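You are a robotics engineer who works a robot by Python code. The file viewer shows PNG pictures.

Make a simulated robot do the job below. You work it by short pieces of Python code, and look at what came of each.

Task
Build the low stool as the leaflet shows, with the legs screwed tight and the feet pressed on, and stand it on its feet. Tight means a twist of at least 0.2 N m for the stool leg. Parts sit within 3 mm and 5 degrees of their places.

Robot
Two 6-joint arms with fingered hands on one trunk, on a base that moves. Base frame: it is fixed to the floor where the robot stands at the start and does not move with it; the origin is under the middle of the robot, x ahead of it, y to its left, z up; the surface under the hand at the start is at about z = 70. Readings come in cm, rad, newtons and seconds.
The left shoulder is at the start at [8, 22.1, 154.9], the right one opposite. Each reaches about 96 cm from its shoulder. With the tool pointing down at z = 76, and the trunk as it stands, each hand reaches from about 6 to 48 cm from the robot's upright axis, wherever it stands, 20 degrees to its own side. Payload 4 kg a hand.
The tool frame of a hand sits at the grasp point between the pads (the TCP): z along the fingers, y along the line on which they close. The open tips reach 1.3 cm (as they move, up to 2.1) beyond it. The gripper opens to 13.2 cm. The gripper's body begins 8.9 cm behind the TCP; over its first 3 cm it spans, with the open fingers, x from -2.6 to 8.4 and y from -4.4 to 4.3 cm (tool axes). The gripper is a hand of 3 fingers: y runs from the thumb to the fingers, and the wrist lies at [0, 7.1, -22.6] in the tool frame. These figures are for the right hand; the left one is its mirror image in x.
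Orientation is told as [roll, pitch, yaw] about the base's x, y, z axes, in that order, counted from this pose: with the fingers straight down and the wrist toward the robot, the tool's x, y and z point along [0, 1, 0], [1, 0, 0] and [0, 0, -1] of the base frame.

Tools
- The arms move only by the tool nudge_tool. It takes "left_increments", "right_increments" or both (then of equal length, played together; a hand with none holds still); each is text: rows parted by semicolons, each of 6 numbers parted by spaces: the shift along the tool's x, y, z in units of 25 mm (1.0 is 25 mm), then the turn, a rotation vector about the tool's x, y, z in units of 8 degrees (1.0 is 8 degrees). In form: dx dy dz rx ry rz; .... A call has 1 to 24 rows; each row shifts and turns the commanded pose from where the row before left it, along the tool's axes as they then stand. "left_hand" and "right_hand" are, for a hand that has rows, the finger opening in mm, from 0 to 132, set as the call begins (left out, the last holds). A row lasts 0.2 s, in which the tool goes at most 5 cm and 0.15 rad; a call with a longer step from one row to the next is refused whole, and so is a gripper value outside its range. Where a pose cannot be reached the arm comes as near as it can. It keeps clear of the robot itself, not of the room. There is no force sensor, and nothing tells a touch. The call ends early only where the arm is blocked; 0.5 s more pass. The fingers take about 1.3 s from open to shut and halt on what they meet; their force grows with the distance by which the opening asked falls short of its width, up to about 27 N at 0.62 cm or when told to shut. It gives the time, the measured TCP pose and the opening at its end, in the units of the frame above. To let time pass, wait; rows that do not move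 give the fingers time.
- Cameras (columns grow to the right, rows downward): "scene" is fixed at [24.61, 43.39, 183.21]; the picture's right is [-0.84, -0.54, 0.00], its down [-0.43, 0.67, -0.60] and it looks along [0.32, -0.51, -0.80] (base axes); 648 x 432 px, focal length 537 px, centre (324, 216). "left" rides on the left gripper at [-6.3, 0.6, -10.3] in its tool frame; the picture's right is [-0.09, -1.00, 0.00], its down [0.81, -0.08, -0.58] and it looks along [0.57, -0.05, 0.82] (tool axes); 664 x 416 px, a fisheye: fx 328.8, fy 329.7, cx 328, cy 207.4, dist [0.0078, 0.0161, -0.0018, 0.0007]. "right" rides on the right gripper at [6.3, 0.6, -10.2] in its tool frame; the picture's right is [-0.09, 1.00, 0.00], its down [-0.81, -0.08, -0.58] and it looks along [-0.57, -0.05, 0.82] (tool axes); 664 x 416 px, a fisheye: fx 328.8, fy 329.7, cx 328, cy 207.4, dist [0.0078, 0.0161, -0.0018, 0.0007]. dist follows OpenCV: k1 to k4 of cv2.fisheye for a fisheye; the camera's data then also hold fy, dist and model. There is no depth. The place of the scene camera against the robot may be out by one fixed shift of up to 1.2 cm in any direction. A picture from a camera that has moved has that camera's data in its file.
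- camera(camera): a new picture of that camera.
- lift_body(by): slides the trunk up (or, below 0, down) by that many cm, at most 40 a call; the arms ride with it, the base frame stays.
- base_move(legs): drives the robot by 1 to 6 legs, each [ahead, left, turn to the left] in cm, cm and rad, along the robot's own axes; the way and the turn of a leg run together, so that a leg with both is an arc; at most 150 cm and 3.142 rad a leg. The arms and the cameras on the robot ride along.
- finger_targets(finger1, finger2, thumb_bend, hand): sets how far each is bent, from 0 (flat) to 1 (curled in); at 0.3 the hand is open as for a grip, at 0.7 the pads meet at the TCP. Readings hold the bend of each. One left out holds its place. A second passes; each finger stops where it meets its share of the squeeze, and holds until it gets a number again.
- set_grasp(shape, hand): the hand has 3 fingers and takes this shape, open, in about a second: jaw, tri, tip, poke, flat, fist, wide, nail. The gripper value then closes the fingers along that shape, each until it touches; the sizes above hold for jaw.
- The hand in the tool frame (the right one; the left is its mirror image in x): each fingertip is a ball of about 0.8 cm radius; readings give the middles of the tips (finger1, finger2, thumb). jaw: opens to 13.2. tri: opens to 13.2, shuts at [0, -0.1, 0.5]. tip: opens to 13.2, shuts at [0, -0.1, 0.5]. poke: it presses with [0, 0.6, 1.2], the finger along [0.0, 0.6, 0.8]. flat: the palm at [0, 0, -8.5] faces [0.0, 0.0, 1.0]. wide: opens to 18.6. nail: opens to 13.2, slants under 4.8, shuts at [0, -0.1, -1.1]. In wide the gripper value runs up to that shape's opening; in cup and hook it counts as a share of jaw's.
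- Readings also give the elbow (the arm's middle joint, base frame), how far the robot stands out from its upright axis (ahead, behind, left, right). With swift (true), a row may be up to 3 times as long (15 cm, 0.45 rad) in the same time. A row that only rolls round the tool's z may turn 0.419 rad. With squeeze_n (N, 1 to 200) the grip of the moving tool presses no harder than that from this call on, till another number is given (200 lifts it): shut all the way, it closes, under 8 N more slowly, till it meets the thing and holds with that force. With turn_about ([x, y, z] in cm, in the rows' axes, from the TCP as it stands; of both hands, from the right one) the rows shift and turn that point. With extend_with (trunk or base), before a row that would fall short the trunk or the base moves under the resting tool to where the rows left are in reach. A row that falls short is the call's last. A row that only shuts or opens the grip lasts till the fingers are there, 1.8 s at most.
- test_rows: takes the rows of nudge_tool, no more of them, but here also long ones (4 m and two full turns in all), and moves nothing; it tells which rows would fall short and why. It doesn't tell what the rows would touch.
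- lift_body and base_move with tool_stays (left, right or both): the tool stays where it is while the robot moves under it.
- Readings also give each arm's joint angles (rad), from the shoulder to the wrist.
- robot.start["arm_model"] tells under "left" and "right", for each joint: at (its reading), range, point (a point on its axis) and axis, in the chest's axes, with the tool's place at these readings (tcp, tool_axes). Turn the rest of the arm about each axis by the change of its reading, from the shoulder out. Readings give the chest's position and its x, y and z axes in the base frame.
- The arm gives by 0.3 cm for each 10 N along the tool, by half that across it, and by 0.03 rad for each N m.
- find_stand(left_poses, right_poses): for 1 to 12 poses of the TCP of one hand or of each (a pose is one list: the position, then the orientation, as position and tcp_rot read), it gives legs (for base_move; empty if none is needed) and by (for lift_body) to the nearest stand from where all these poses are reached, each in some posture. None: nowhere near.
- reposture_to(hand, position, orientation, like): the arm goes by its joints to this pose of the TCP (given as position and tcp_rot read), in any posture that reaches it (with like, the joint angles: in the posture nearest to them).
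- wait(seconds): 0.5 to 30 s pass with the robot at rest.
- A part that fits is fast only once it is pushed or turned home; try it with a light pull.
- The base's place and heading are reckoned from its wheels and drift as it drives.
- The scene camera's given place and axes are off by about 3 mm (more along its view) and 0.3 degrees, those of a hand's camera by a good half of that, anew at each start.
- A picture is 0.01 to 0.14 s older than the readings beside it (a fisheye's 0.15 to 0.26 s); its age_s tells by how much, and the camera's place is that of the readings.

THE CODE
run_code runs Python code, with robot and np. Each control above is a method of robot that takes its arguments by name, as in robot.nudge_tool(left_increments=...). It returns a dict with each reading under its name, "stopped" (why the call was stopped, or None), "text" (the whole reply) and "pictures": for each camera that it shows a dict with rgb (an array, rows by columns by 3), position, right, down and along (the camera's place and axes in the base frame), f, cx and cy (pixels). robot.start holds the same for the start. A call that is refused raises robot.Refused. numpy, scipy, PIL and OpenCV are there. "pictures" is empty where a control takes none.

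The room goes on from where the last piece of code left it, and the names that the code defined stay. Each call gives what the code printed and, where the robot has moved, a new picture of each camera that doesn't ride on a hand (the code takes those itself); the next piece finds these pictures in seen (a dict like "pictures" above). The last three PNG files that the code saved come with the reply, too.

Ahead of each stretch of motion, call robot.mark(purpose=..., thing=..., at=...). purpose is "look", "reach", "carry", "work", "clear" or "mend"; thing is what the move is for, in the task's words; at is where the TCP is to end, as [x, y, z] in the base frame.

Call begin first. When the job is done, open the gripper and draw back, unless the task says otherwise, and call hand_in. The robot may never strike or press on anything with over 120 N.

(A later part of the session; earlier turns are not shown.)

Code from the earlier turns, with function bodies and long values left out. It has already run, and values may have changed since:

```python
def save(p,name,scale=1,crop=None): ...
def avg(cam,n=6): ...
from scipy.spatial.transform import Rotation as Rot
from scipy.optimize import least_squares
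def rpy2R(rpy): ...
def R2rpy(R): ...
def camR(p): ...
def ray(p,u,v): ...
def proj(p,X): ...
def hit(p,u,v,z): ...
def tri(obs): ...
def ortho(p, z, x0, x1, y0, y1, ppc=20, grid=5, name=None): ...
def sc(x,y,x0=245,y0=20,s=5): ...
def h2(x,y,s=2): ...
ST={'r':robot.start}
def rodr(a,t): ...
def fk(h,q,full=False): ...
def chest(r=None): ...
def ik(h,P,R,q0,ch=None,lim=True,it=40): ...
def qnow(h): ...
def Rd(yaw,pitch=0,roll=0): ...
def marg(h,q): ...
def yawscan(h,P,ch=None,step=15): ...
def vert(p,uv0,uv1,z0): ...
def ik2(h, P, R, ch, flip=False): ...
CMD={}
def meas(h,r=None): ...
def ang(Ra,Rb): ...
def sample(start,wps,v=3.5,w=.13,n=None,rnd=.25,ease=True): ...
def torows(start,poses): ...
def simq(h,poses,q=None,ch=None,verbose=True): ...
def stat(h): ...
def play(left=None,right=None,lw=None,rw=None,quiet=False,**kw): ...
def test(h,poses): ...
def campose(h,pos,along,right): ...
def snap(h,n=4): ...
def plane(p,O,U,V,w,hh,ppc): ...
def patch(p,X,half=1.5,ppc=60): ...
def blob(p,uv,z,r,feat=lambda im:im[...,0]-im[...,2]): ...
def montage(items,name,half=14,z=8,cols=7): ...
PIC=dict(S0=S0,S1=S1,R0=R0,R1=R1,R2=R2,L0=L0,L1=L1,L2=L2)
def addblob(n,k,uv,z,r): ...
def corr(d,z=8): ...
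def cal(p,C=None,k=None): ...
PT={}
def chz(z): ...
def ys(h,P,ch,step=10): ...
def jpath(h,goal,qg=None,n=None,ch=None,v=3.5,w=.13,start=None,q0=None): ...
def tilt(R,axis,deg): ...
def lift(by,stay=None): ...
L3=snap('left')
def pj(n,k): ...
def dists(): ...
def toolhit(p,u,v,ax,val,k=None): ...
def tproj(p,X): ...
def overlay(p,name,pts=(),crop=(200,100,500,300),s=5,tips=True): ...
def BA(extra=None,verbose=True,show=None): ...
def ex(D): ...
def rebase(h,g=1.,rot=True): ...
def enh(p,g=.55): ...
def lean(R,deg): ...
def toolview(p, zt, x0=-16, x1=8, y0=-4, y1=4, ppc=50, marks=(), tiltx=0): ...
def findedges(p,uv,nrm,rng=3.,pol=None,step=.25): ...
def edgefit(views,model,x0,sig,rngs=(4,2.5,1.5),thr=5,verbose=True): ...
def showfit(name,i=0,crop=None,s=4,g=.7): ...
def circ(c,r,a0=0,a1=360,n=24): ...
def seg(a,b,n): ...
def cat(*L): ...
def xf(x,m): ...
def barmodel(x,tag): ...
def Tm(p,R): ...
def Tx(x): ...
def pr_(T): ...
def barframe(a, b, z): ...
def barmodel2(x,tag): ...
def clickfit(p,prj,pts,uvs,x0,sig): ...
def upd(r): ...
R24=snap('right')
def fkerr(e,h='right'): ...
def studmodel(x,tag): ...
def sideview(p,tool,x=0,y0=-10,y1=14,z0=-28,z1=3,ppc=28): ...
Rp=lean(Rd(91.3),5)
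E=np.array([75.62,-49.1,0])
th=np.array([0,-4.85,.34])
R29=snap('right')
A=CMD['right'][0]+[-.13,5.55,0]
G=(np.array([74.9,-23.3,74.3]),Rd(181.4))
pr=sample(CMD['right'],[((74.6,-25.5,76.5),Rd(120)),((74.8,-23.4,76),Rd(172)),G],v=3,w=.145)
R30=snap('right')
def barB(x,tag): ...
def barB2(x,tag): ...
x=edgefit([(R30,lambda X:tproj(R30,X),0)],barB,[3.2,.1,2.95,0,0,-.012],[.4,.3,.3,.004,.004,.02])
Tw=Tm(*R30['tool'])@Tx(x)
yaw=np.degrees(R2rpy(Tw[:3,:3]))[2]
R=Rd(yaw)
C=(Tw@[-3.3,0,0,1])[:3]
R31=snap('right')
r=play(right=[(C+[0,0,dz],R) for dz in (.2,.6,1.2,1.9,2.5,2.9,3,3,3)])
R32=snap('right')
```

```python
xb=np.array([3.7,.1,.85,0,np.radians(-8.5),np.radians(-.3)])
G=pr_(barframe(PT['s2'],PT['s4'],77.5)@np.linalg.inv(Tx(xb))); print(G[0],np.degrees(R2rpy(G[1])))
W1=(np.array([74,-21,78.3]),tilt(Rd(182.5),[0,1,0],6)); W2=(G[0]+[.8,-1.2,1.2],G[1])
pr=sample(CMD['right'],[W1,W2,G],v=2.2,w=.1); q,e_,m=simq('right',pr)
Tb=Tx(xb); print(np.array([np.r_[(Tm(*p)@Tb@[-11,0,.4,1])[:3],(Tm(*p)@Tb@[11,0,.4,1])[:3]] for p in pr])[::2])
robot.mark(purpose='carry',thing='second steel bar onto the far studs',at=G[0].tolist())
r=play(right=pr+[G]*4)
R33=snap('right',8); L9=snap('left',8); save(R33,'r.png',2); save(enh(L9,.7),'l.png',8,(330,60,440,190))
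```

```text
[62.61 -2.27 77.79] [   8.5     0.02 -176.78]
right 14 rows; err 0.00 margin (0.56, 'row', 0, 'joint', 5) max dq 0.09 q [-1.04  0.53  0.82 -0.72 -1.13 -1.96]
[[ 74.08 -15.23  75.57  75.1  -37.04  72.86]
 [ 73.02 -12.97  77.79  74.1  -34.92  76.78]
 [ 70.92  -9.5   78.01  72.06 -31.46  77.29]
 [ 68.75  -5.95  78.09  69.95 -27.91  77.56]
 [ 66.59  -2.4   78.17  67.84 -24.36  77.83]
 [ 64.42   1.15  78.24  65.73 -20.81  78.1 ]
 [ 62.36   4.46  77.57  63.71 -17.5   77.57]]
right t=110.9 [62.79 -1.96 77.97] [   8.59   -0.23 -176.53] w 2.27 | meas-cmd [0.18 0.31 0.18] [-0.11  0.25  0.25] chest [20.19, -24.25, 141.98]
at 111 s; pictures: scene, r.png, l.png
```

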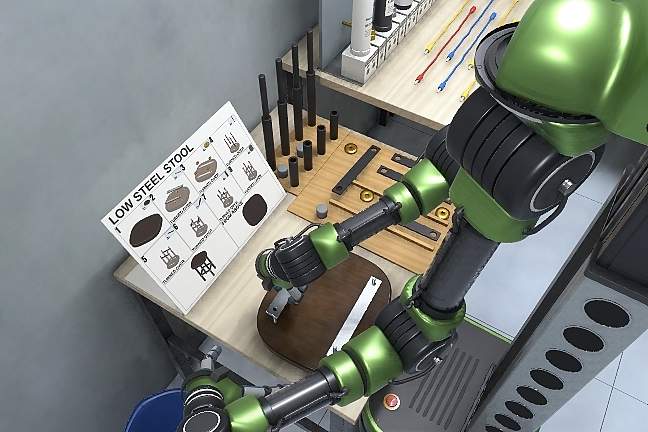

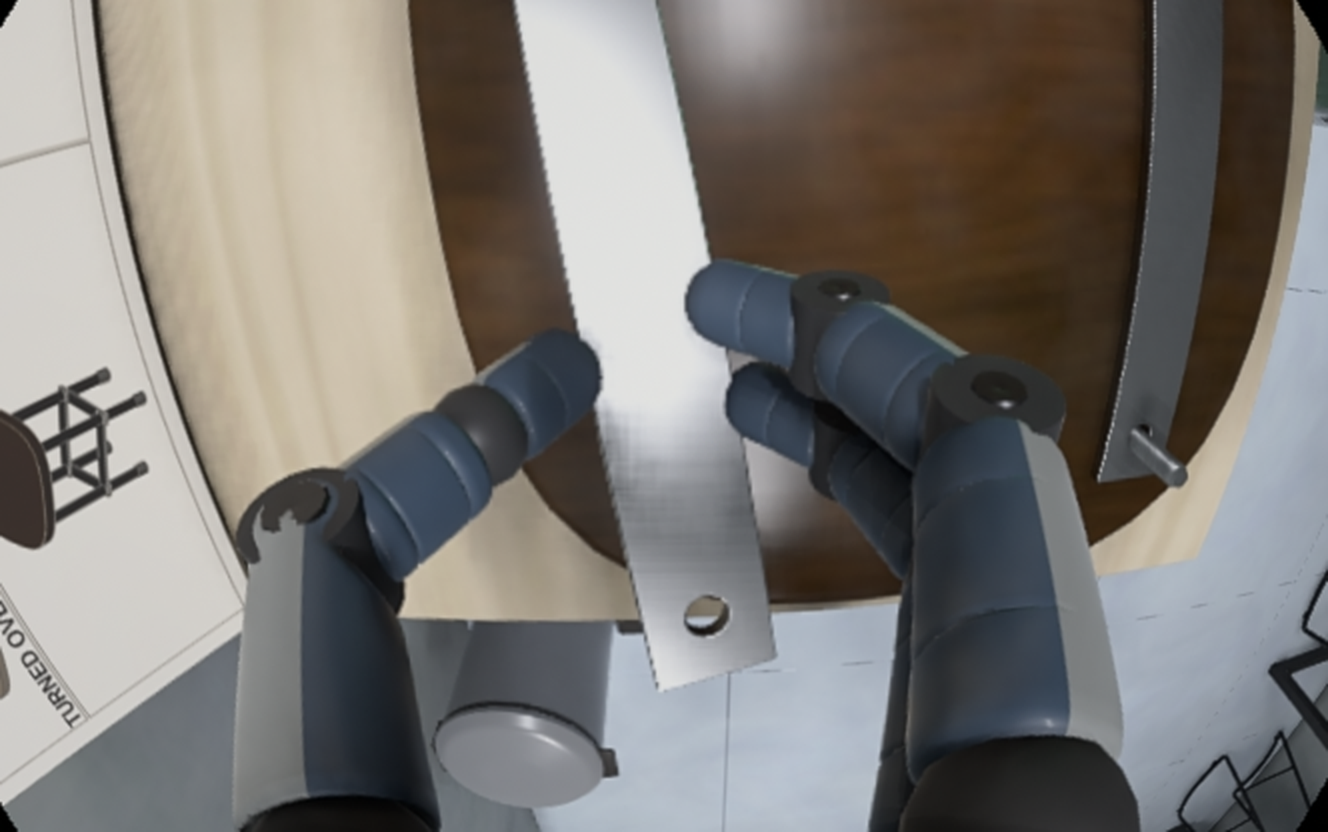

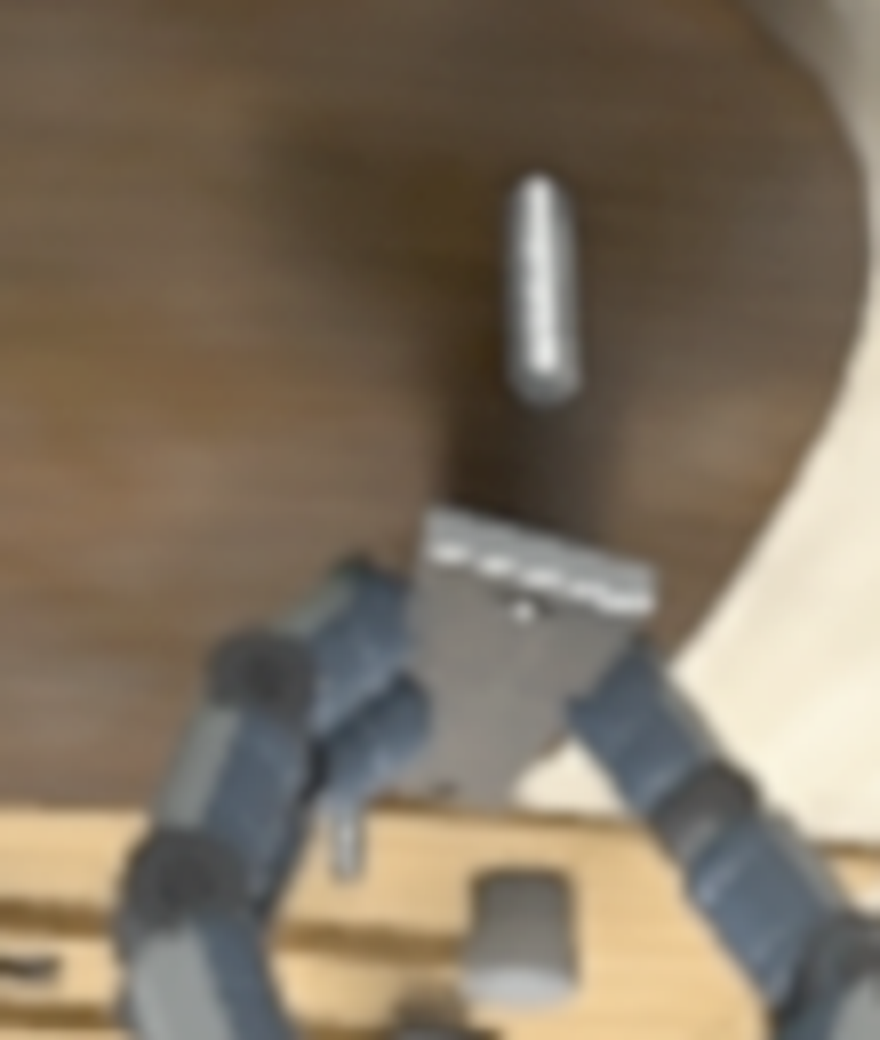

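```python
PIC['L9']=L9; PIC['R33']=R33
cl=cal(L9,k='L3'); cr=cal(R33)
def lc(x,y,x0=330,y0=60,s=8): return (x0+x/s-.5,y0+y/s-.5)
obsR=[((-11,-1.4,0),h2(659,690)),((-11,1.4,0),h2(776,656)),((-9.51,0,0),h2(707,616))]
obsL=[((-11,1.4,0),lc(428,553)),((-11,-1.4,0),lc(655,610)),((-11,1.4,.4),lc(430,508)),((-11,-1.4,.4),lc(655,567)),((9.51,0,0),lc(440,790))]
lineR=[(-1.4,h2(515,5)),(-1.4,h2(560,235)),(1.4,h2(658,5)),(1.4,h2(705,230))]
T0=Tm(*R33['tool'])@Tx(np.array([3.7,0,2,.2,-.35,-.05])); x0=np.r_[T0[:3,3],Rot.from_matrix(T0[:3,:3]).as_rotvec()]
def f(x):
    T=Tx(x); W=lambda q:(T@np.r_[q,1])[:3]; r=[proj(cr,W(q))-u for q,u in obsR]+[proj(cl,W(q))-u for q,u in obsL]
    r+=[proj(cr,W((x[6+i],y,0)))-u for i,(y,u) in enumerate(lineR)]; return np.concatenate(r)
s=least_squares(f,np.r_[x0,3,-1,3,-1]); T=Tx(s.x); print(s.fun.round(1)); print(np.degrees(R2rpy(T[:3,:3])))
for n,q in (('near hole',(9.51,0,0)),('far hole',(-9.51,0,0)),('near corners',(11,1.4,.4)),('',(11,-1.4,.4))): print(n,(T@np.r_[q,1])[:3])
print(PT['s2'],PT['s4'],ST['r']['right_fingertips']); Tt=np.linalg.inv(Tm(*R33['tool']))@T; print(Tt[:3,3],np.degrees(Rot.from_matrix(Tt[:3,:3]).as_rotvec()))
S3=snap('scene'); save(S3,'s.png',8,(255,230,345,335))
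```

```text
[-1.2 -0.1 -0.2 -0.1 -0.2  0.6 -1.7 -1.5 -1.5 -0.5 -0.9  0.2 -0.5  0.9 -0.8 -0.7 -0.1  0.  -1.3  0.3  0.6 -0.1  0.3 -0.1]
[ -15.08   13.45 -173.92]
near hole [ 64.79 -14.78  74.17]
far hole [61.7   3.36 78.98]
near corners [ 63.76 -16.23  73.09]
 [ 66.47 -15.94  73.74]
[ 63.31 -15.55  75.98] [62.14  3.44 75.97] [[1.15, 1.46, 0.41], [-1.18, 2.09, 0.55], [0.03, -1.75, 0.15]]
[ 3.52 -0.24  1.94] [ 13.61 -23.86  -3.39]
at 111 s; pictures: s.png
```

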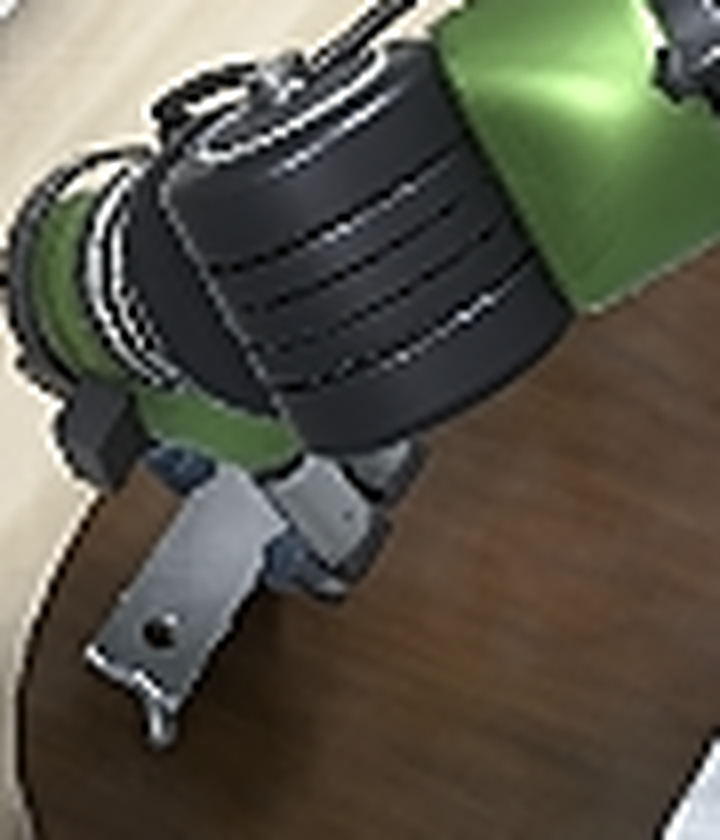

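```python
P,R=CMD['right']
robot.mark(purpose='mend',thing='second steel bar, rested on a stud to grip it anew',at=(P+[.1,2.05,-1.7]).tolist())
pr=sample((P,R),[(P+[.1,2.05,-.8],R)],v=.6)+[(P+[.1,2.05,z],R) for z in (-1.1,-1.4,-1.6,-1.7,-1.7,-1.7)]
r=play(right=pr); print(r['right_fingertips'])
R34=snap('right'); L10=snap('left'); save(R34,'r.png',2); save(enh(L10,.7),'l.png',8,(330,60,440,190))
```

```text
right t=113.2 [62.74  0.15 76.48] [   8.71   -0.46 -176.76] w 2.3 | meas-cmd [0.03 0.37 0.39] [-0.24  0.47  0.02] chest [19.98, -24.14, 142.13]
[[1.15, 1.46, 0.41], [-1.18, 2.09, 0.55], [-0.02, -1.99, 0.26]]
at 113 s; pictures: scene, r.png, l.png
```

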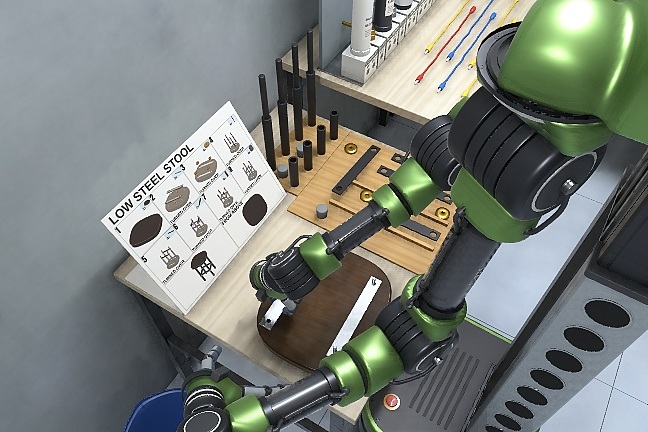

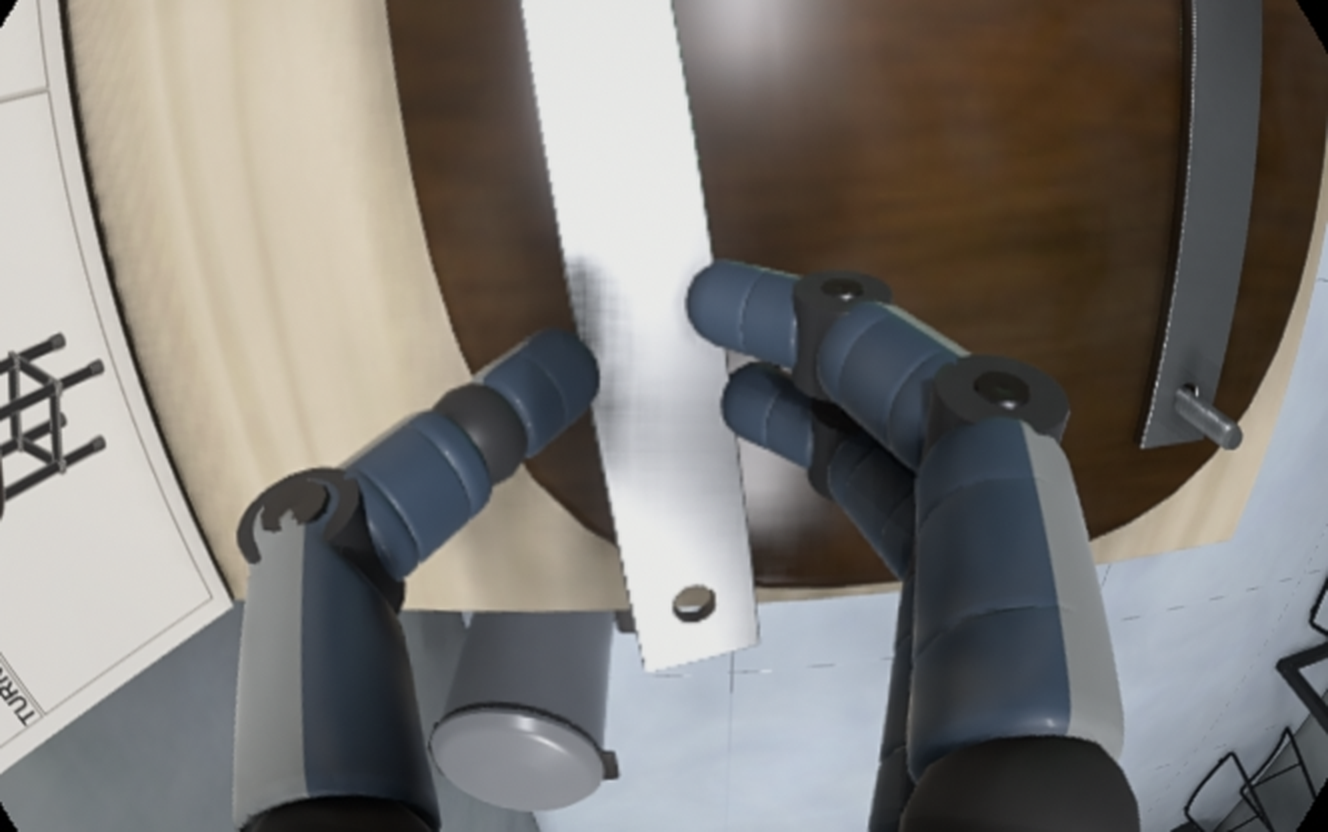

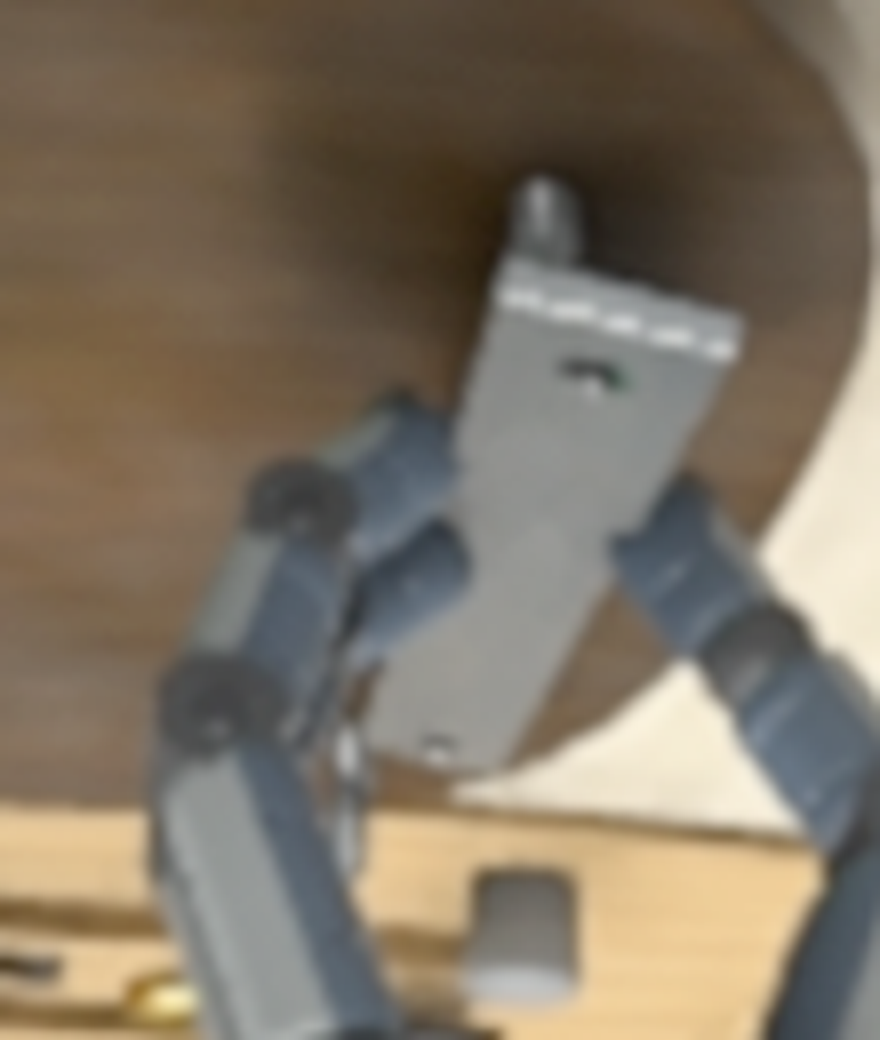

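```python
P,R=CMD['right']
r=play(right=[(P+[0,0,.1],R)]*3,rw=44,quiet=True)
G=(np.array([63.3,-4.3,77.6]),tilt(Rd(187.5),[0,1,0],-9))
robot.mark(purpose='mend',thing='second steel bar, gripped anew at its middle',at=G[0].tolist())
pr=sample(CMD['right'],[(P+[0,-.3,1.5],tilt(R,[0,1,0],-4)),G],v=1.5,w=.08); simq('right',pr)
r=play(right=pr+[G]*3)
R35=snap('right',8); L11=snap('left',8); save(R35,'r.png',2); save(enh(L11,.7),'l.png',8,(330,60,440,190))
```

```text
right 6 rows; err 0.01 margin (0.634, 'row', 0, 'joint', 2) max dq 0.19 q [-0.91  0.28  1.2  -0.48 -0.91 -2.12]
right t=116.4 [63.51 -4.14 77.95] [  -8.88   -0.4  -172.8 ] w 4.37 | meas-cmd [0.21 0.16 0.35] [-0.17  0.38 -0.3 ] chest [19.99, -24.28, 141.99]
at 116 s; pictures: scene, r.png, l.png
```

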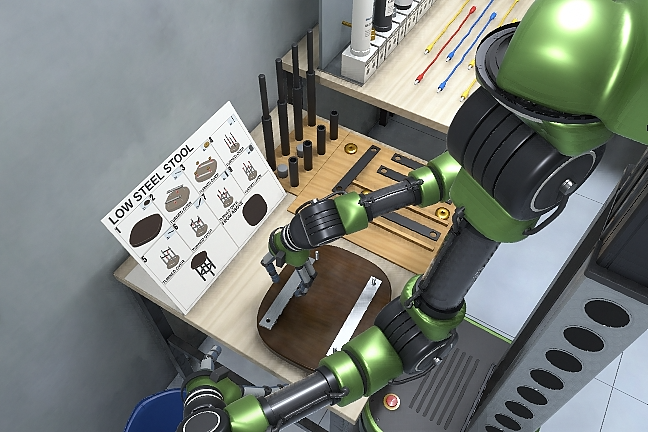

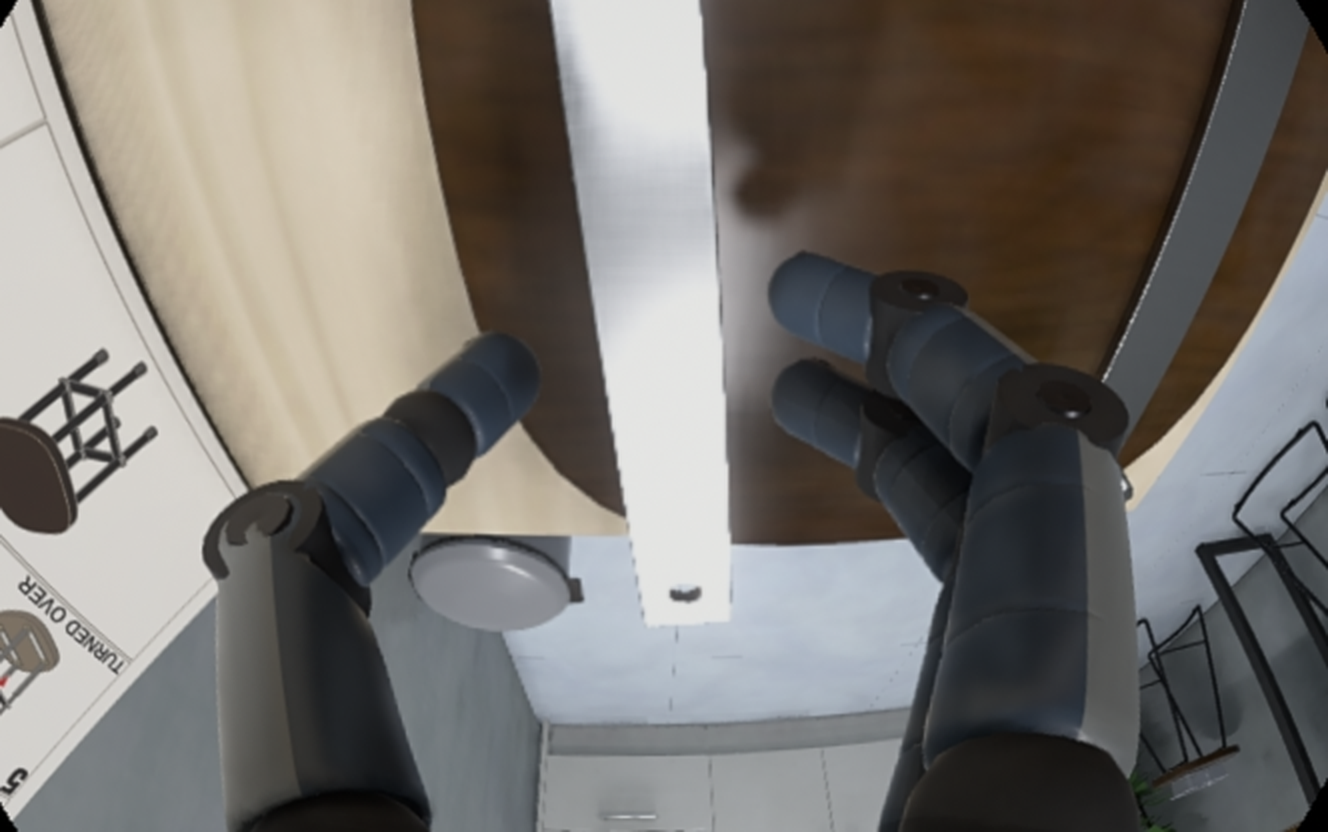

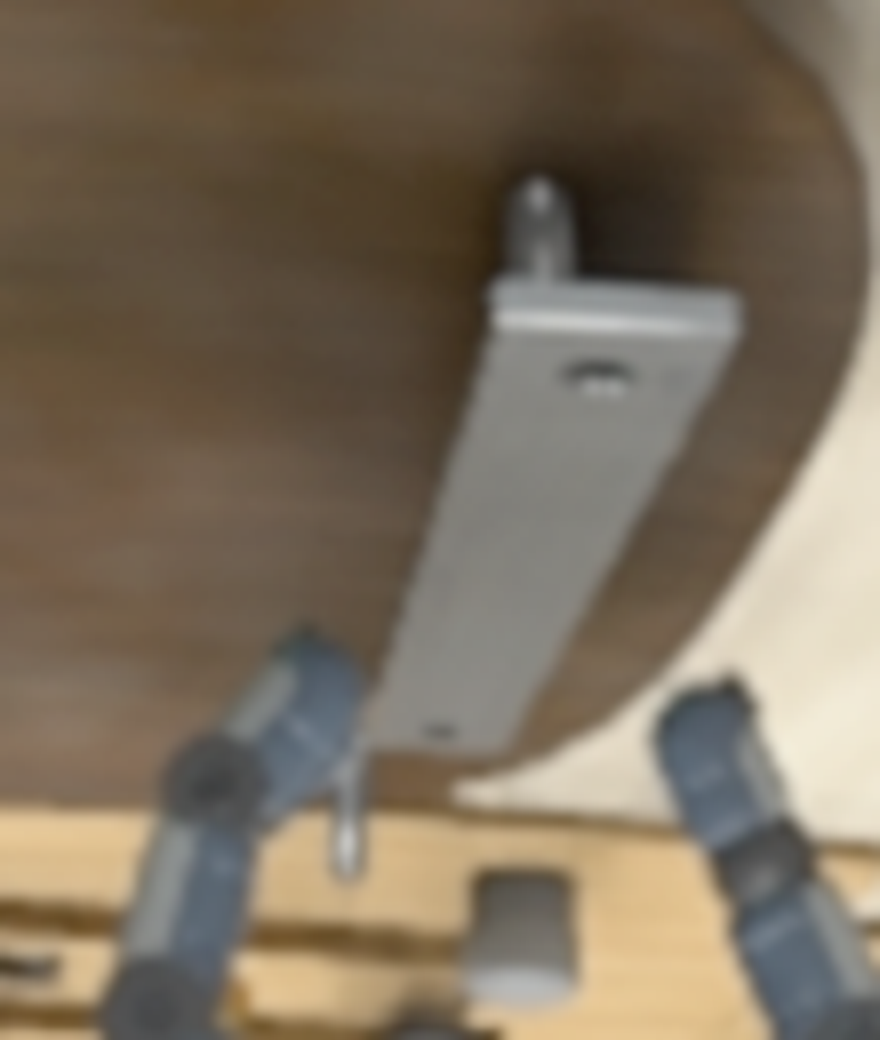

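```python
def twofit(cr,cl,obsR,obsL,lineR,T0,extra=None):
    x0=np.r_[T0[:3,3],0,0,0]
    mk=lambda x:Tm(x[:3],T0[:3,:3]@Rot.from_rotvec(x[3:6]).as_matrix())
    def f(x):
        T=mk(x); W=lambda q:(T@np.r_[q,1])[:3]; r=[proj(cr,W(q))-u for q,u in obsR]+[proj(cl,W(q))-u for q,u in obsL]
        r+=[proj(cr,W((x[6+i],y,0)))-u for i,(y,u) in enumerate(lineR)]
        if extra: r.append(np.array(extra(T)))
        return np.concatenate(r)
    s=least_squares(f,np.r_[x0,np.zeros(len(lineR))]); T=mk(s.x); print('res',s.fun.round(1)); print(T[:3,3],np.degrees(R2rpy(T[:3,:3])))
    for n,q in (('near hole',(9.51,0,0)),('far hole',(-9.51,0,0))): print(n,(T@np.r_[q,1])[:3])
    return T
cl=cal(L3,k='L3'); cl['rgb']=L11['rgb']; print(proj(cl,PT['s2']),lc(347,868),proj(cal(L11,k='L3'),PT['s2']))
T=twofit(cal(R35),cl,[((-11,-1.4,0),h2(644,627)),((-11,1.4,0),h2(730,621)),((-9.51,0,0),h2(685,594))],
 [((-11,1.4,0),lc(492,320)),((-11,-1.4,0),lc(742,332)),((-11,1.4,.4),lc(492,279)),((-11,-1.4,.4),lc(742,291)),((9.51,0,0),lc(438,731)),((-9.51,0,0),lc(598,378))],
 [(-1.4,h2(551,5)),(-1.4,h2(585,300)),(1.4,h2(701,5)),(1.4,h2(721,300))],Tm(np.array([63.4,-4,75]),tilt(Rd(187.5),[0,1,0],-9)),
 lambda T:[((T@[11,y,.4,1])[2]-73)/.05 for y in (-1.4,1.4)])
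print(np.linalg.inv(T)@np.r_[PT['s4'],1]); print(np.linalg.inv(Tm(*R35['tool']))@T)
```

```text
[373.36 168.51] (372.875, 168.0) [373.23 169.23]
res [ 0.1 -0.3  0.8 -0.2 -0.1  0.   1.3 -0.3 -0.   0.1  1.2  0.8 -0.1  1.3  0.4 -1.3  0.6 -1.  -0.9  0.1  2.8 -0.4 -0.4  0.  -0.4  0.   0.2  0.4]
[63.38 -3.8  75.33] [ -10.06   -0.27 -172.84]
near hole [ 64.53 -13.09  73.67]
far hole [62.22  5.49 76.99]
[-7.34  0.33  0.66  1.  ]
[[ 1.   -0.   -0.02  0.06]
 [ 0.    1.   -0.    0.07]
 [ 0.02  0.    1.    2.64]
 [ 0.    0.    0.    1.  ]]
at 116 s; pictures: none, as the robot has not moved
```

```python
rebase('right')
Rr=tilt(Rd(187.2),[0,1,0],-9.4); Tb=Tm(np.array([63.38,-3.85,75.22]),Rr)
C=(Tb@[0,0,-.15,1])[:3]; R=lean(Rr,3)
r=play(right=sample(CMD['right'],[(C,R)],v=.7)+[(C,R)])
r=play(right=[(C,R)]*4,rw=0,squeeze_n=20); print(r['right_fingertips'])
R36=snap('right')
robot.mark(purpose='carry',thing='second steel bar onto the far studs',at=[62.7,-6.05,77.5])
Rl_=lean(Rd(187.2),3); C2=C+[0,0,2.4]
pr=sample(CMD['right'],[(C+[0,0,.8],tilt(R,[0,1,0],1.5)),(C2,Rl_)],v=.6,w=.04)
r=play(right=pr+[pr[-1]]*3); print(r['right_fingertips'])
R37=snap('right',8); L12=snap('left',8); save(np.vstack([toolview(R36,.15,x0=-12,ppc=60),toolview(R37,.15,x0=-12,ppc=60)]),'r.png'); save(enh(L12,.7),'l.png',8,(330,60,440,190))
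```

```text
right t=117.8 [63.3  -3.75 75.21] [  -9.68   -2.52 -172.23] w 4.37 | meas-cmd [-0.08  0.12 -0.16] [ 0.33 -0.4   0.07] chest [20.18, -24.23, 142.05]
right t=119.9 [63.32 -3.73 75.25] [  -9.68   -2.52 -172.23] w 0.78 | meas-cmd [-0.06  0.14 -0.12] [ 0.33 -0.4   0.07] chest [20.21, -24.21, 142.05]
[[1.17, 0.47, 0.23], [-1.17, 0.41, 0.25], [0.02, -0.33, -0.06]]
right t=121.9 [63.32 -3.76 77.7 ] [  -0.17   -2.86 -172.69] w 0.01 | meas-cmd [-0.06  0.11 -0.07] [ 0.19 -0.11  0.1 ] chest [20.2, -24.2, 142.05]
[[1.21, 0.3, 0.32], [-1.2, 0.2, 0.33], [-0.02, -0.14, -0.01]]
at 122 s; pictures: scene, r.png, l.png
```

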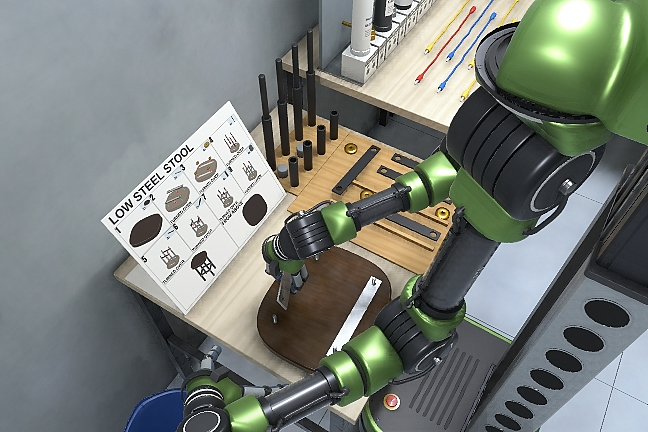

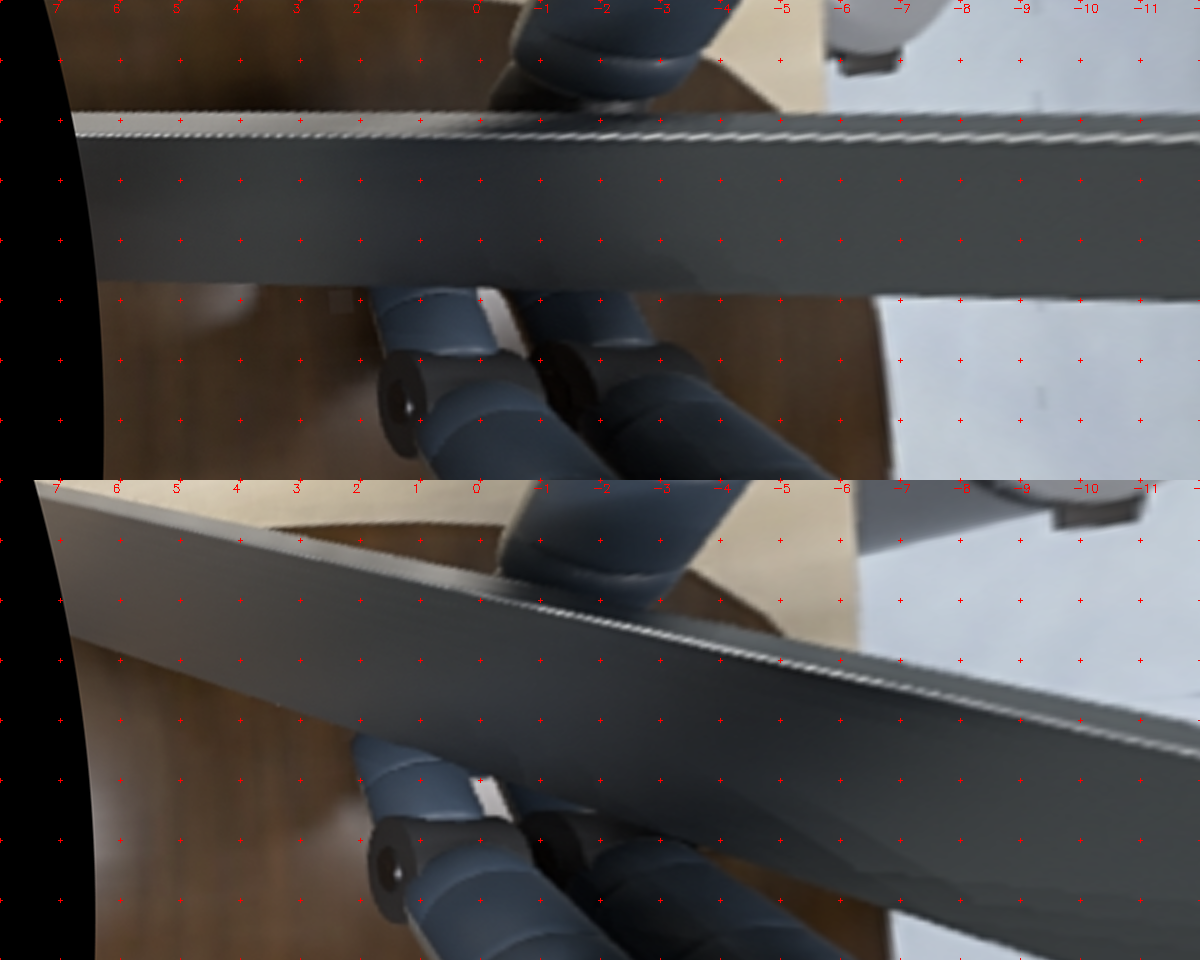

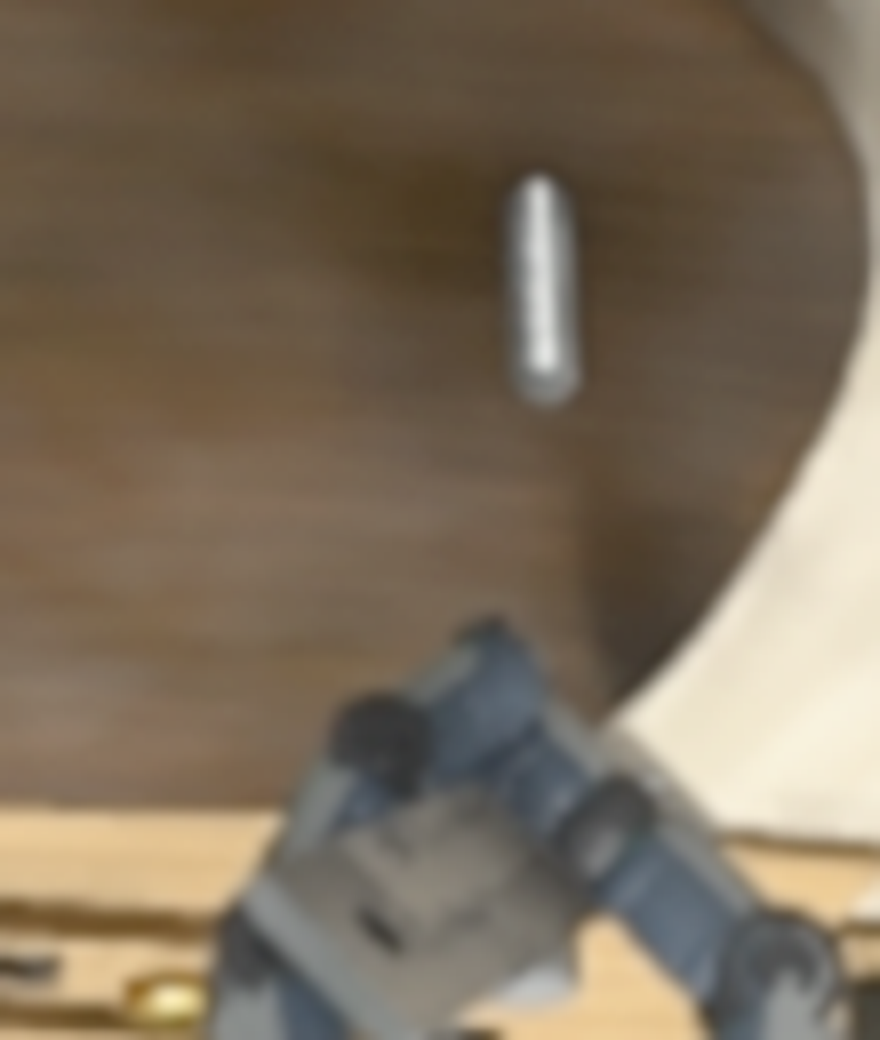

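```python
save(R37,'r.png',2); save(enh(L12,.7),'l.png',7,(320,90,450,240)); S4=snap('scene'); save(S4,'s.png',8,(255,230,345,335))
```

```text
at 122 s; pictures: r.png, l.png, s.png
```

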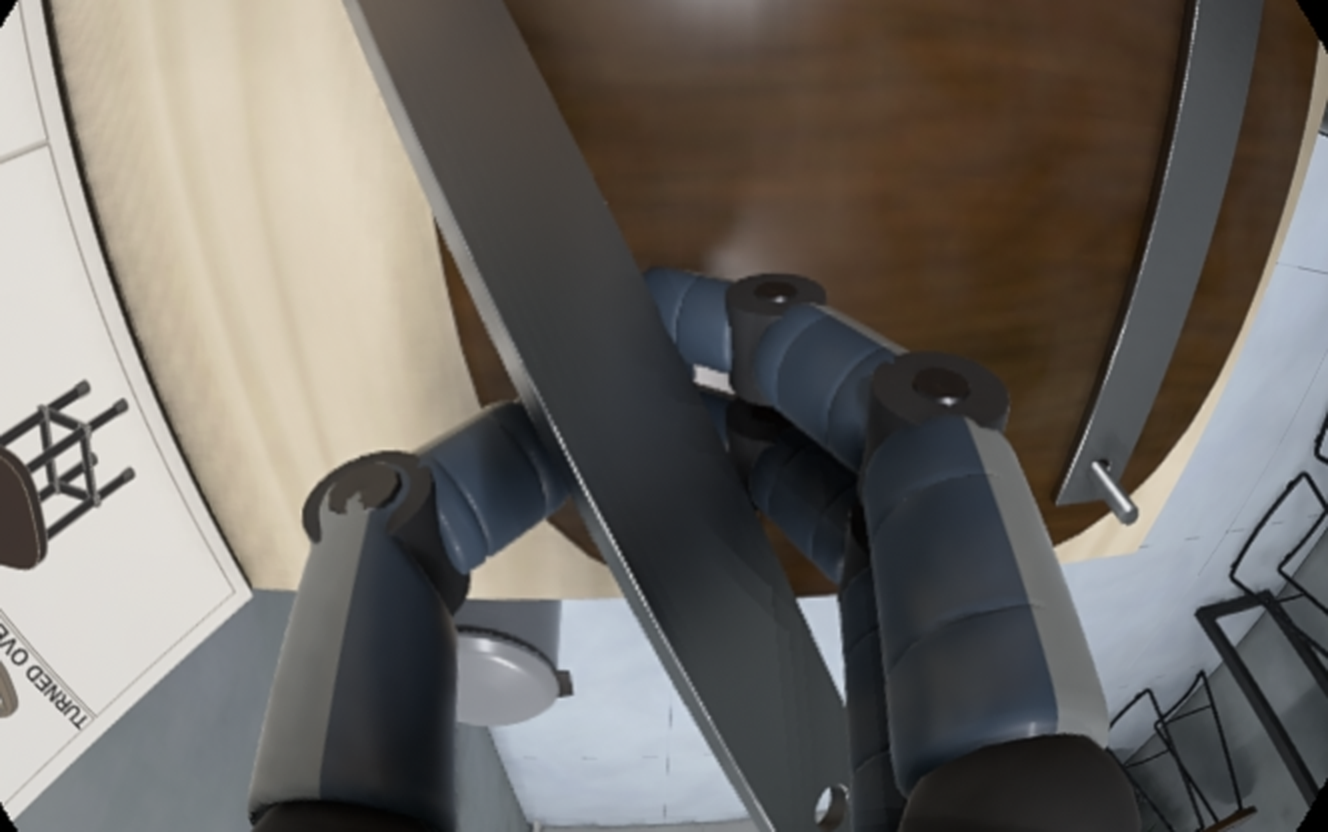

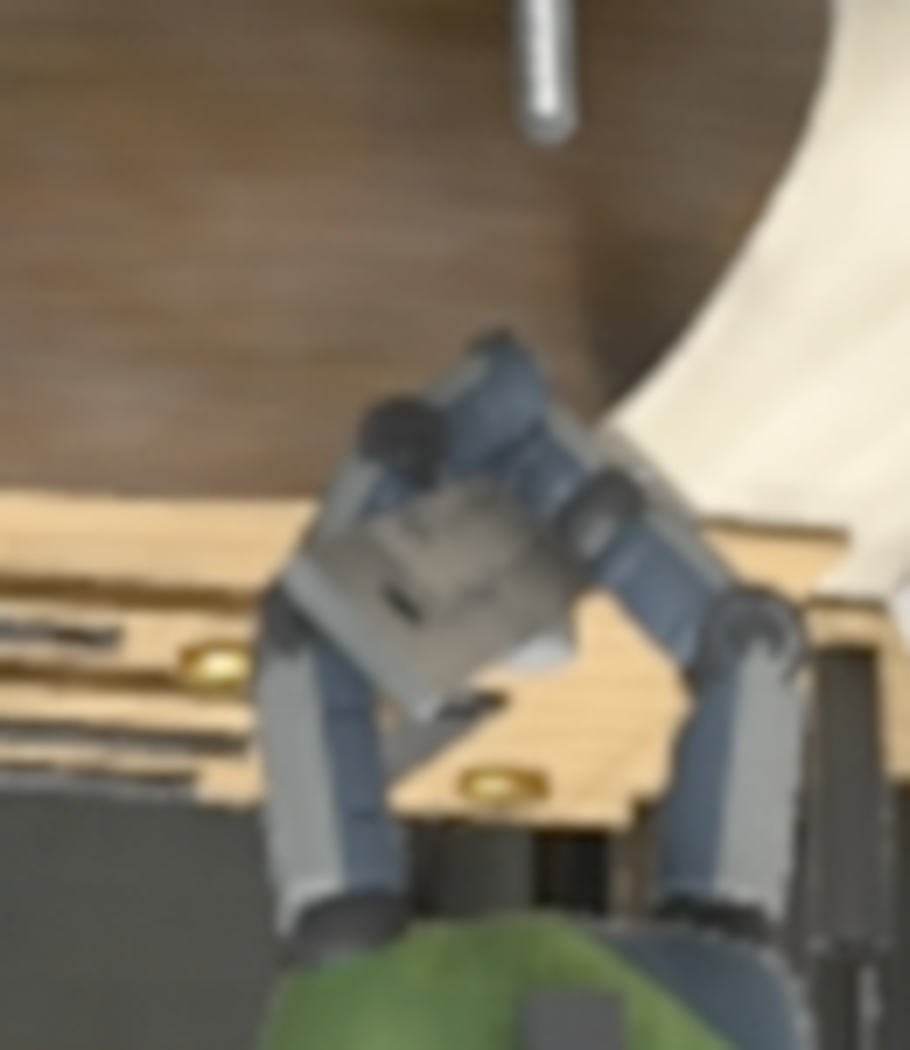

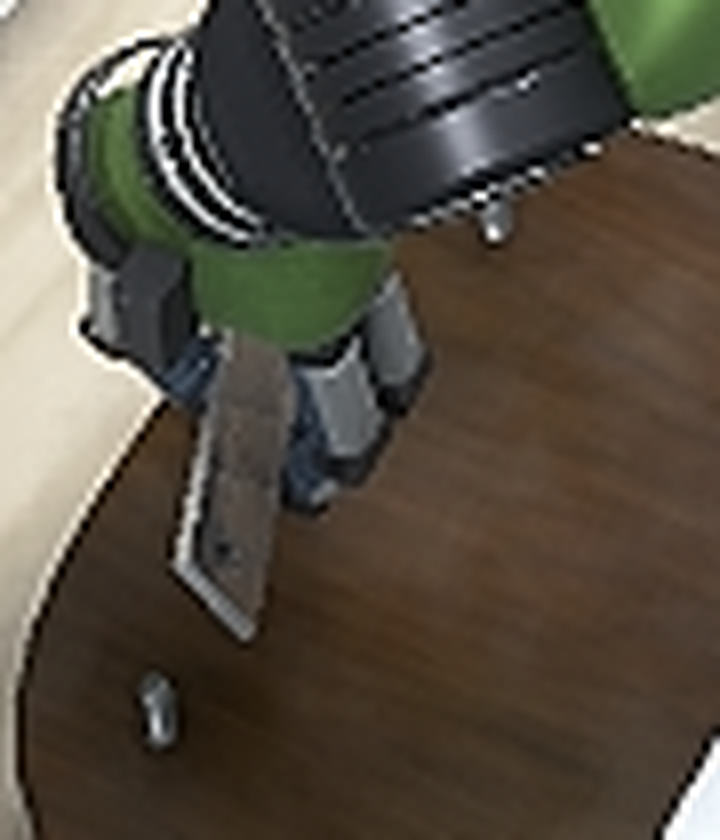

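```python
cl=cal(L3,k='L3'); l2=lambda x,y:lc(x,y,320,90,7)
T0=Tm(*R37['tool'])@Tx(np.array([0,0,-2,.8,-.25,-.2]))
T=twofit(cal(R37),cl,[((-9.51,0,0),h2(831,806))],
 [((-11,1.4,0),l2(303,560)),((-11,-1.4,0),l2(440,705)),((-11,1.4,.4),l2(283,578)),((-11,-1.4,.4),l2(420,724)),((-9.51,0,0),l2(402,602))],
 [(-1.4,h2(362,0)),(-1.4,h2(562,440)),(-1.4,h2(765,810)),(1.4,h2(505,0)),(1.4,h2(690,365)),(1.4,h2(845,690))],T0)
for q in ((11,1.4,.4),(11,-1.4,.4),(-11,1.4,.4),(-11,-1.4,.4),(0,1.4,.4)): X=(T@np.r_[q,1])[:3]; print(q,X,(proj(cl,X)+.5-[320,90])*7)
print(np.linalg.inv(Tm(*R37['tool']))@T)
ortho(cal(R24,k='R24'),73,40,72,-25,12,22,grid=2,name='o.png')
```

```text
res [-0.5 -1.9 -4.9  2.1 -3.6  2.7  0.7 -3.5  2.1 -2.8 -4.   3.7  0.2 -0.1  0.2 -0.1 -1.8  1.   0.4 -0.2 -0.4  0.2 -2.   0.9]
[64.04 -5.35 78.99] [-40.62  43.31 179.54]
near hole [ 68.23 -12.61  74.48]
far hole [59.86  1.9  83.5 ]
(11, 1.4, 0.4) [ 68.08 -13.48  72.6 ] [606.03 398.73]
(11, -1.4, 0.4) [ 70.12 -13.49  74.52] [694.8  488.38]
(-11, 1.4, 0.4) [58.39  3.3  83.02] [287.71 553.82]
(-11, -1.4, 0.4) [60.43  3.28 84.94] [434.59 704.18]
(0, 1.4, 0.4) [63.24 -5.09 77.81] [487.34 456.27]
[[ 0.81 -0.1  -0.57  1.67]
 [-0.36  0.69 -0.63 -0.45]
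 [ 0.45  0.72  0.52 -1.32]
 [ 0.    0.    0.    1.  ]]
at 122 s; pictures: o.png
```

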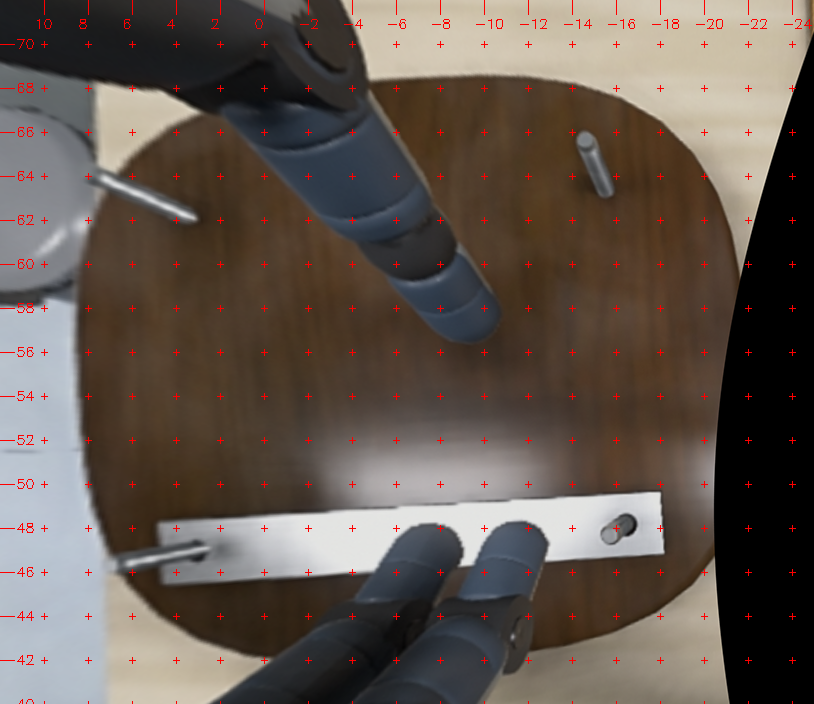

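```python
T=twofit(cal(R37),cl,[((-9.51,0,0),h2(831,806))],
 [((-11,1.4,.4),l2(303,560)),((-11,-1.4,.4),l2(440,705)),((-11,1.4,0),l2(283,578)),((-11,-1.4,0),l2(420,724)),((-9.51,0,.4),l2(402,602))],
 [(-1.4,h2(362,0)),(-1.4,h2(562,440)),(-1.4,h2(765,810)),(1.4,h2(505,0)),(1.4,h2(690,365)),(1.4,h2(845,690))],T)
for q in ((11,1.4,.4),(11,-1.4,.4),(-11,1.4,.4),(-11,-1.4,.4),(0,1.4,.4)): X=(T@np.r_[q,1])[:3]; print(q,X,(proj(cl,X)+.5-[320,90])*7)
print(np.linalg.inv(Tm(*R37['tool']))@T)
```

```text
res [-0.  -1.6 -2.1 -0.6 -1.   0.4 -2.  -0.3 -1.   0.5 -1.4  1.4 -0.1  0.   0.2 -0.1 -1.5  0.9  0.6 -0.3 -0.2  0.1 -1.9  0.8]
[64.05 -5.44 79.09] [-40.51  44.09 179.16]
near hole [ 68.24 -12.73  74.65]
far hole [59.86  1.85 83.53]
(11, 1.4, 0.4) [ 68.11 -13.6   72.77] [605.73 408.05]
(11, -1.4, 0.4) [ 70.12 -13.63  74.71] [693.05 498.9 ]
(-11, 1.4, 0.4) [58.41  3.27 83.03] [288.58 555.57]
(-11, -1.4, 0.4) [60.42  3.24 84.98] [433.1  707.92]
(0, 1.4, 0.4) [63.26 -5.17 77.9 ] [487.48 462.77]
[[ 0.82 -0.1  -0.57  1.76]
 [-0.36  0.68 -0.64 -0.44]
 [ 0.45  0.73  0.52 -1.42]
 [ 0.    0.    0.    1.  ]]
at 122 s; pictures: none, as the robot has not moved
```

```python
robot.mark(purpose='mend',thing='second steel bar, laid flat in the fingers',at=[63.5,-1.4,76.2])
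G=(np.array([63.5,-1.45,76.25]),tilt(Rd(203),[0,1,0],-13))
pr=sample(CMD['right'],[G],n=12); q,e_,m=simq('right',pr)
r=play(right=pr+[G]*2); print(r['right_fingertips'])
R38=snap('right'); L13=snap('left'); save(R38,'r.png',2); save(enh(L13,.7),'l.png',7,(320,70,450,220))
```

```text
right 12 rows; err 0.01 margin (0.534, 'row', 11, 'joint', 5) max dq 0.04 q [-0.88  0.33  1.07 -0.22 -0.69 -2.47]
right t=124.8 [63.41 -1.34 76.22] [ -13.01    0.23 -157.11] w 0.01 | meas-cmd [-0.09  0.11 -0.03] [ 0.1  -0.21 -0.11] chest [20.21, -24.21, 142.05]
[[1.21, 0.3, 0.32], [-1.21, 0.38, 0.35], [-0.02, -0.14, -0.01]]
at 125 s; pictures: scene, r.png, l.png
```

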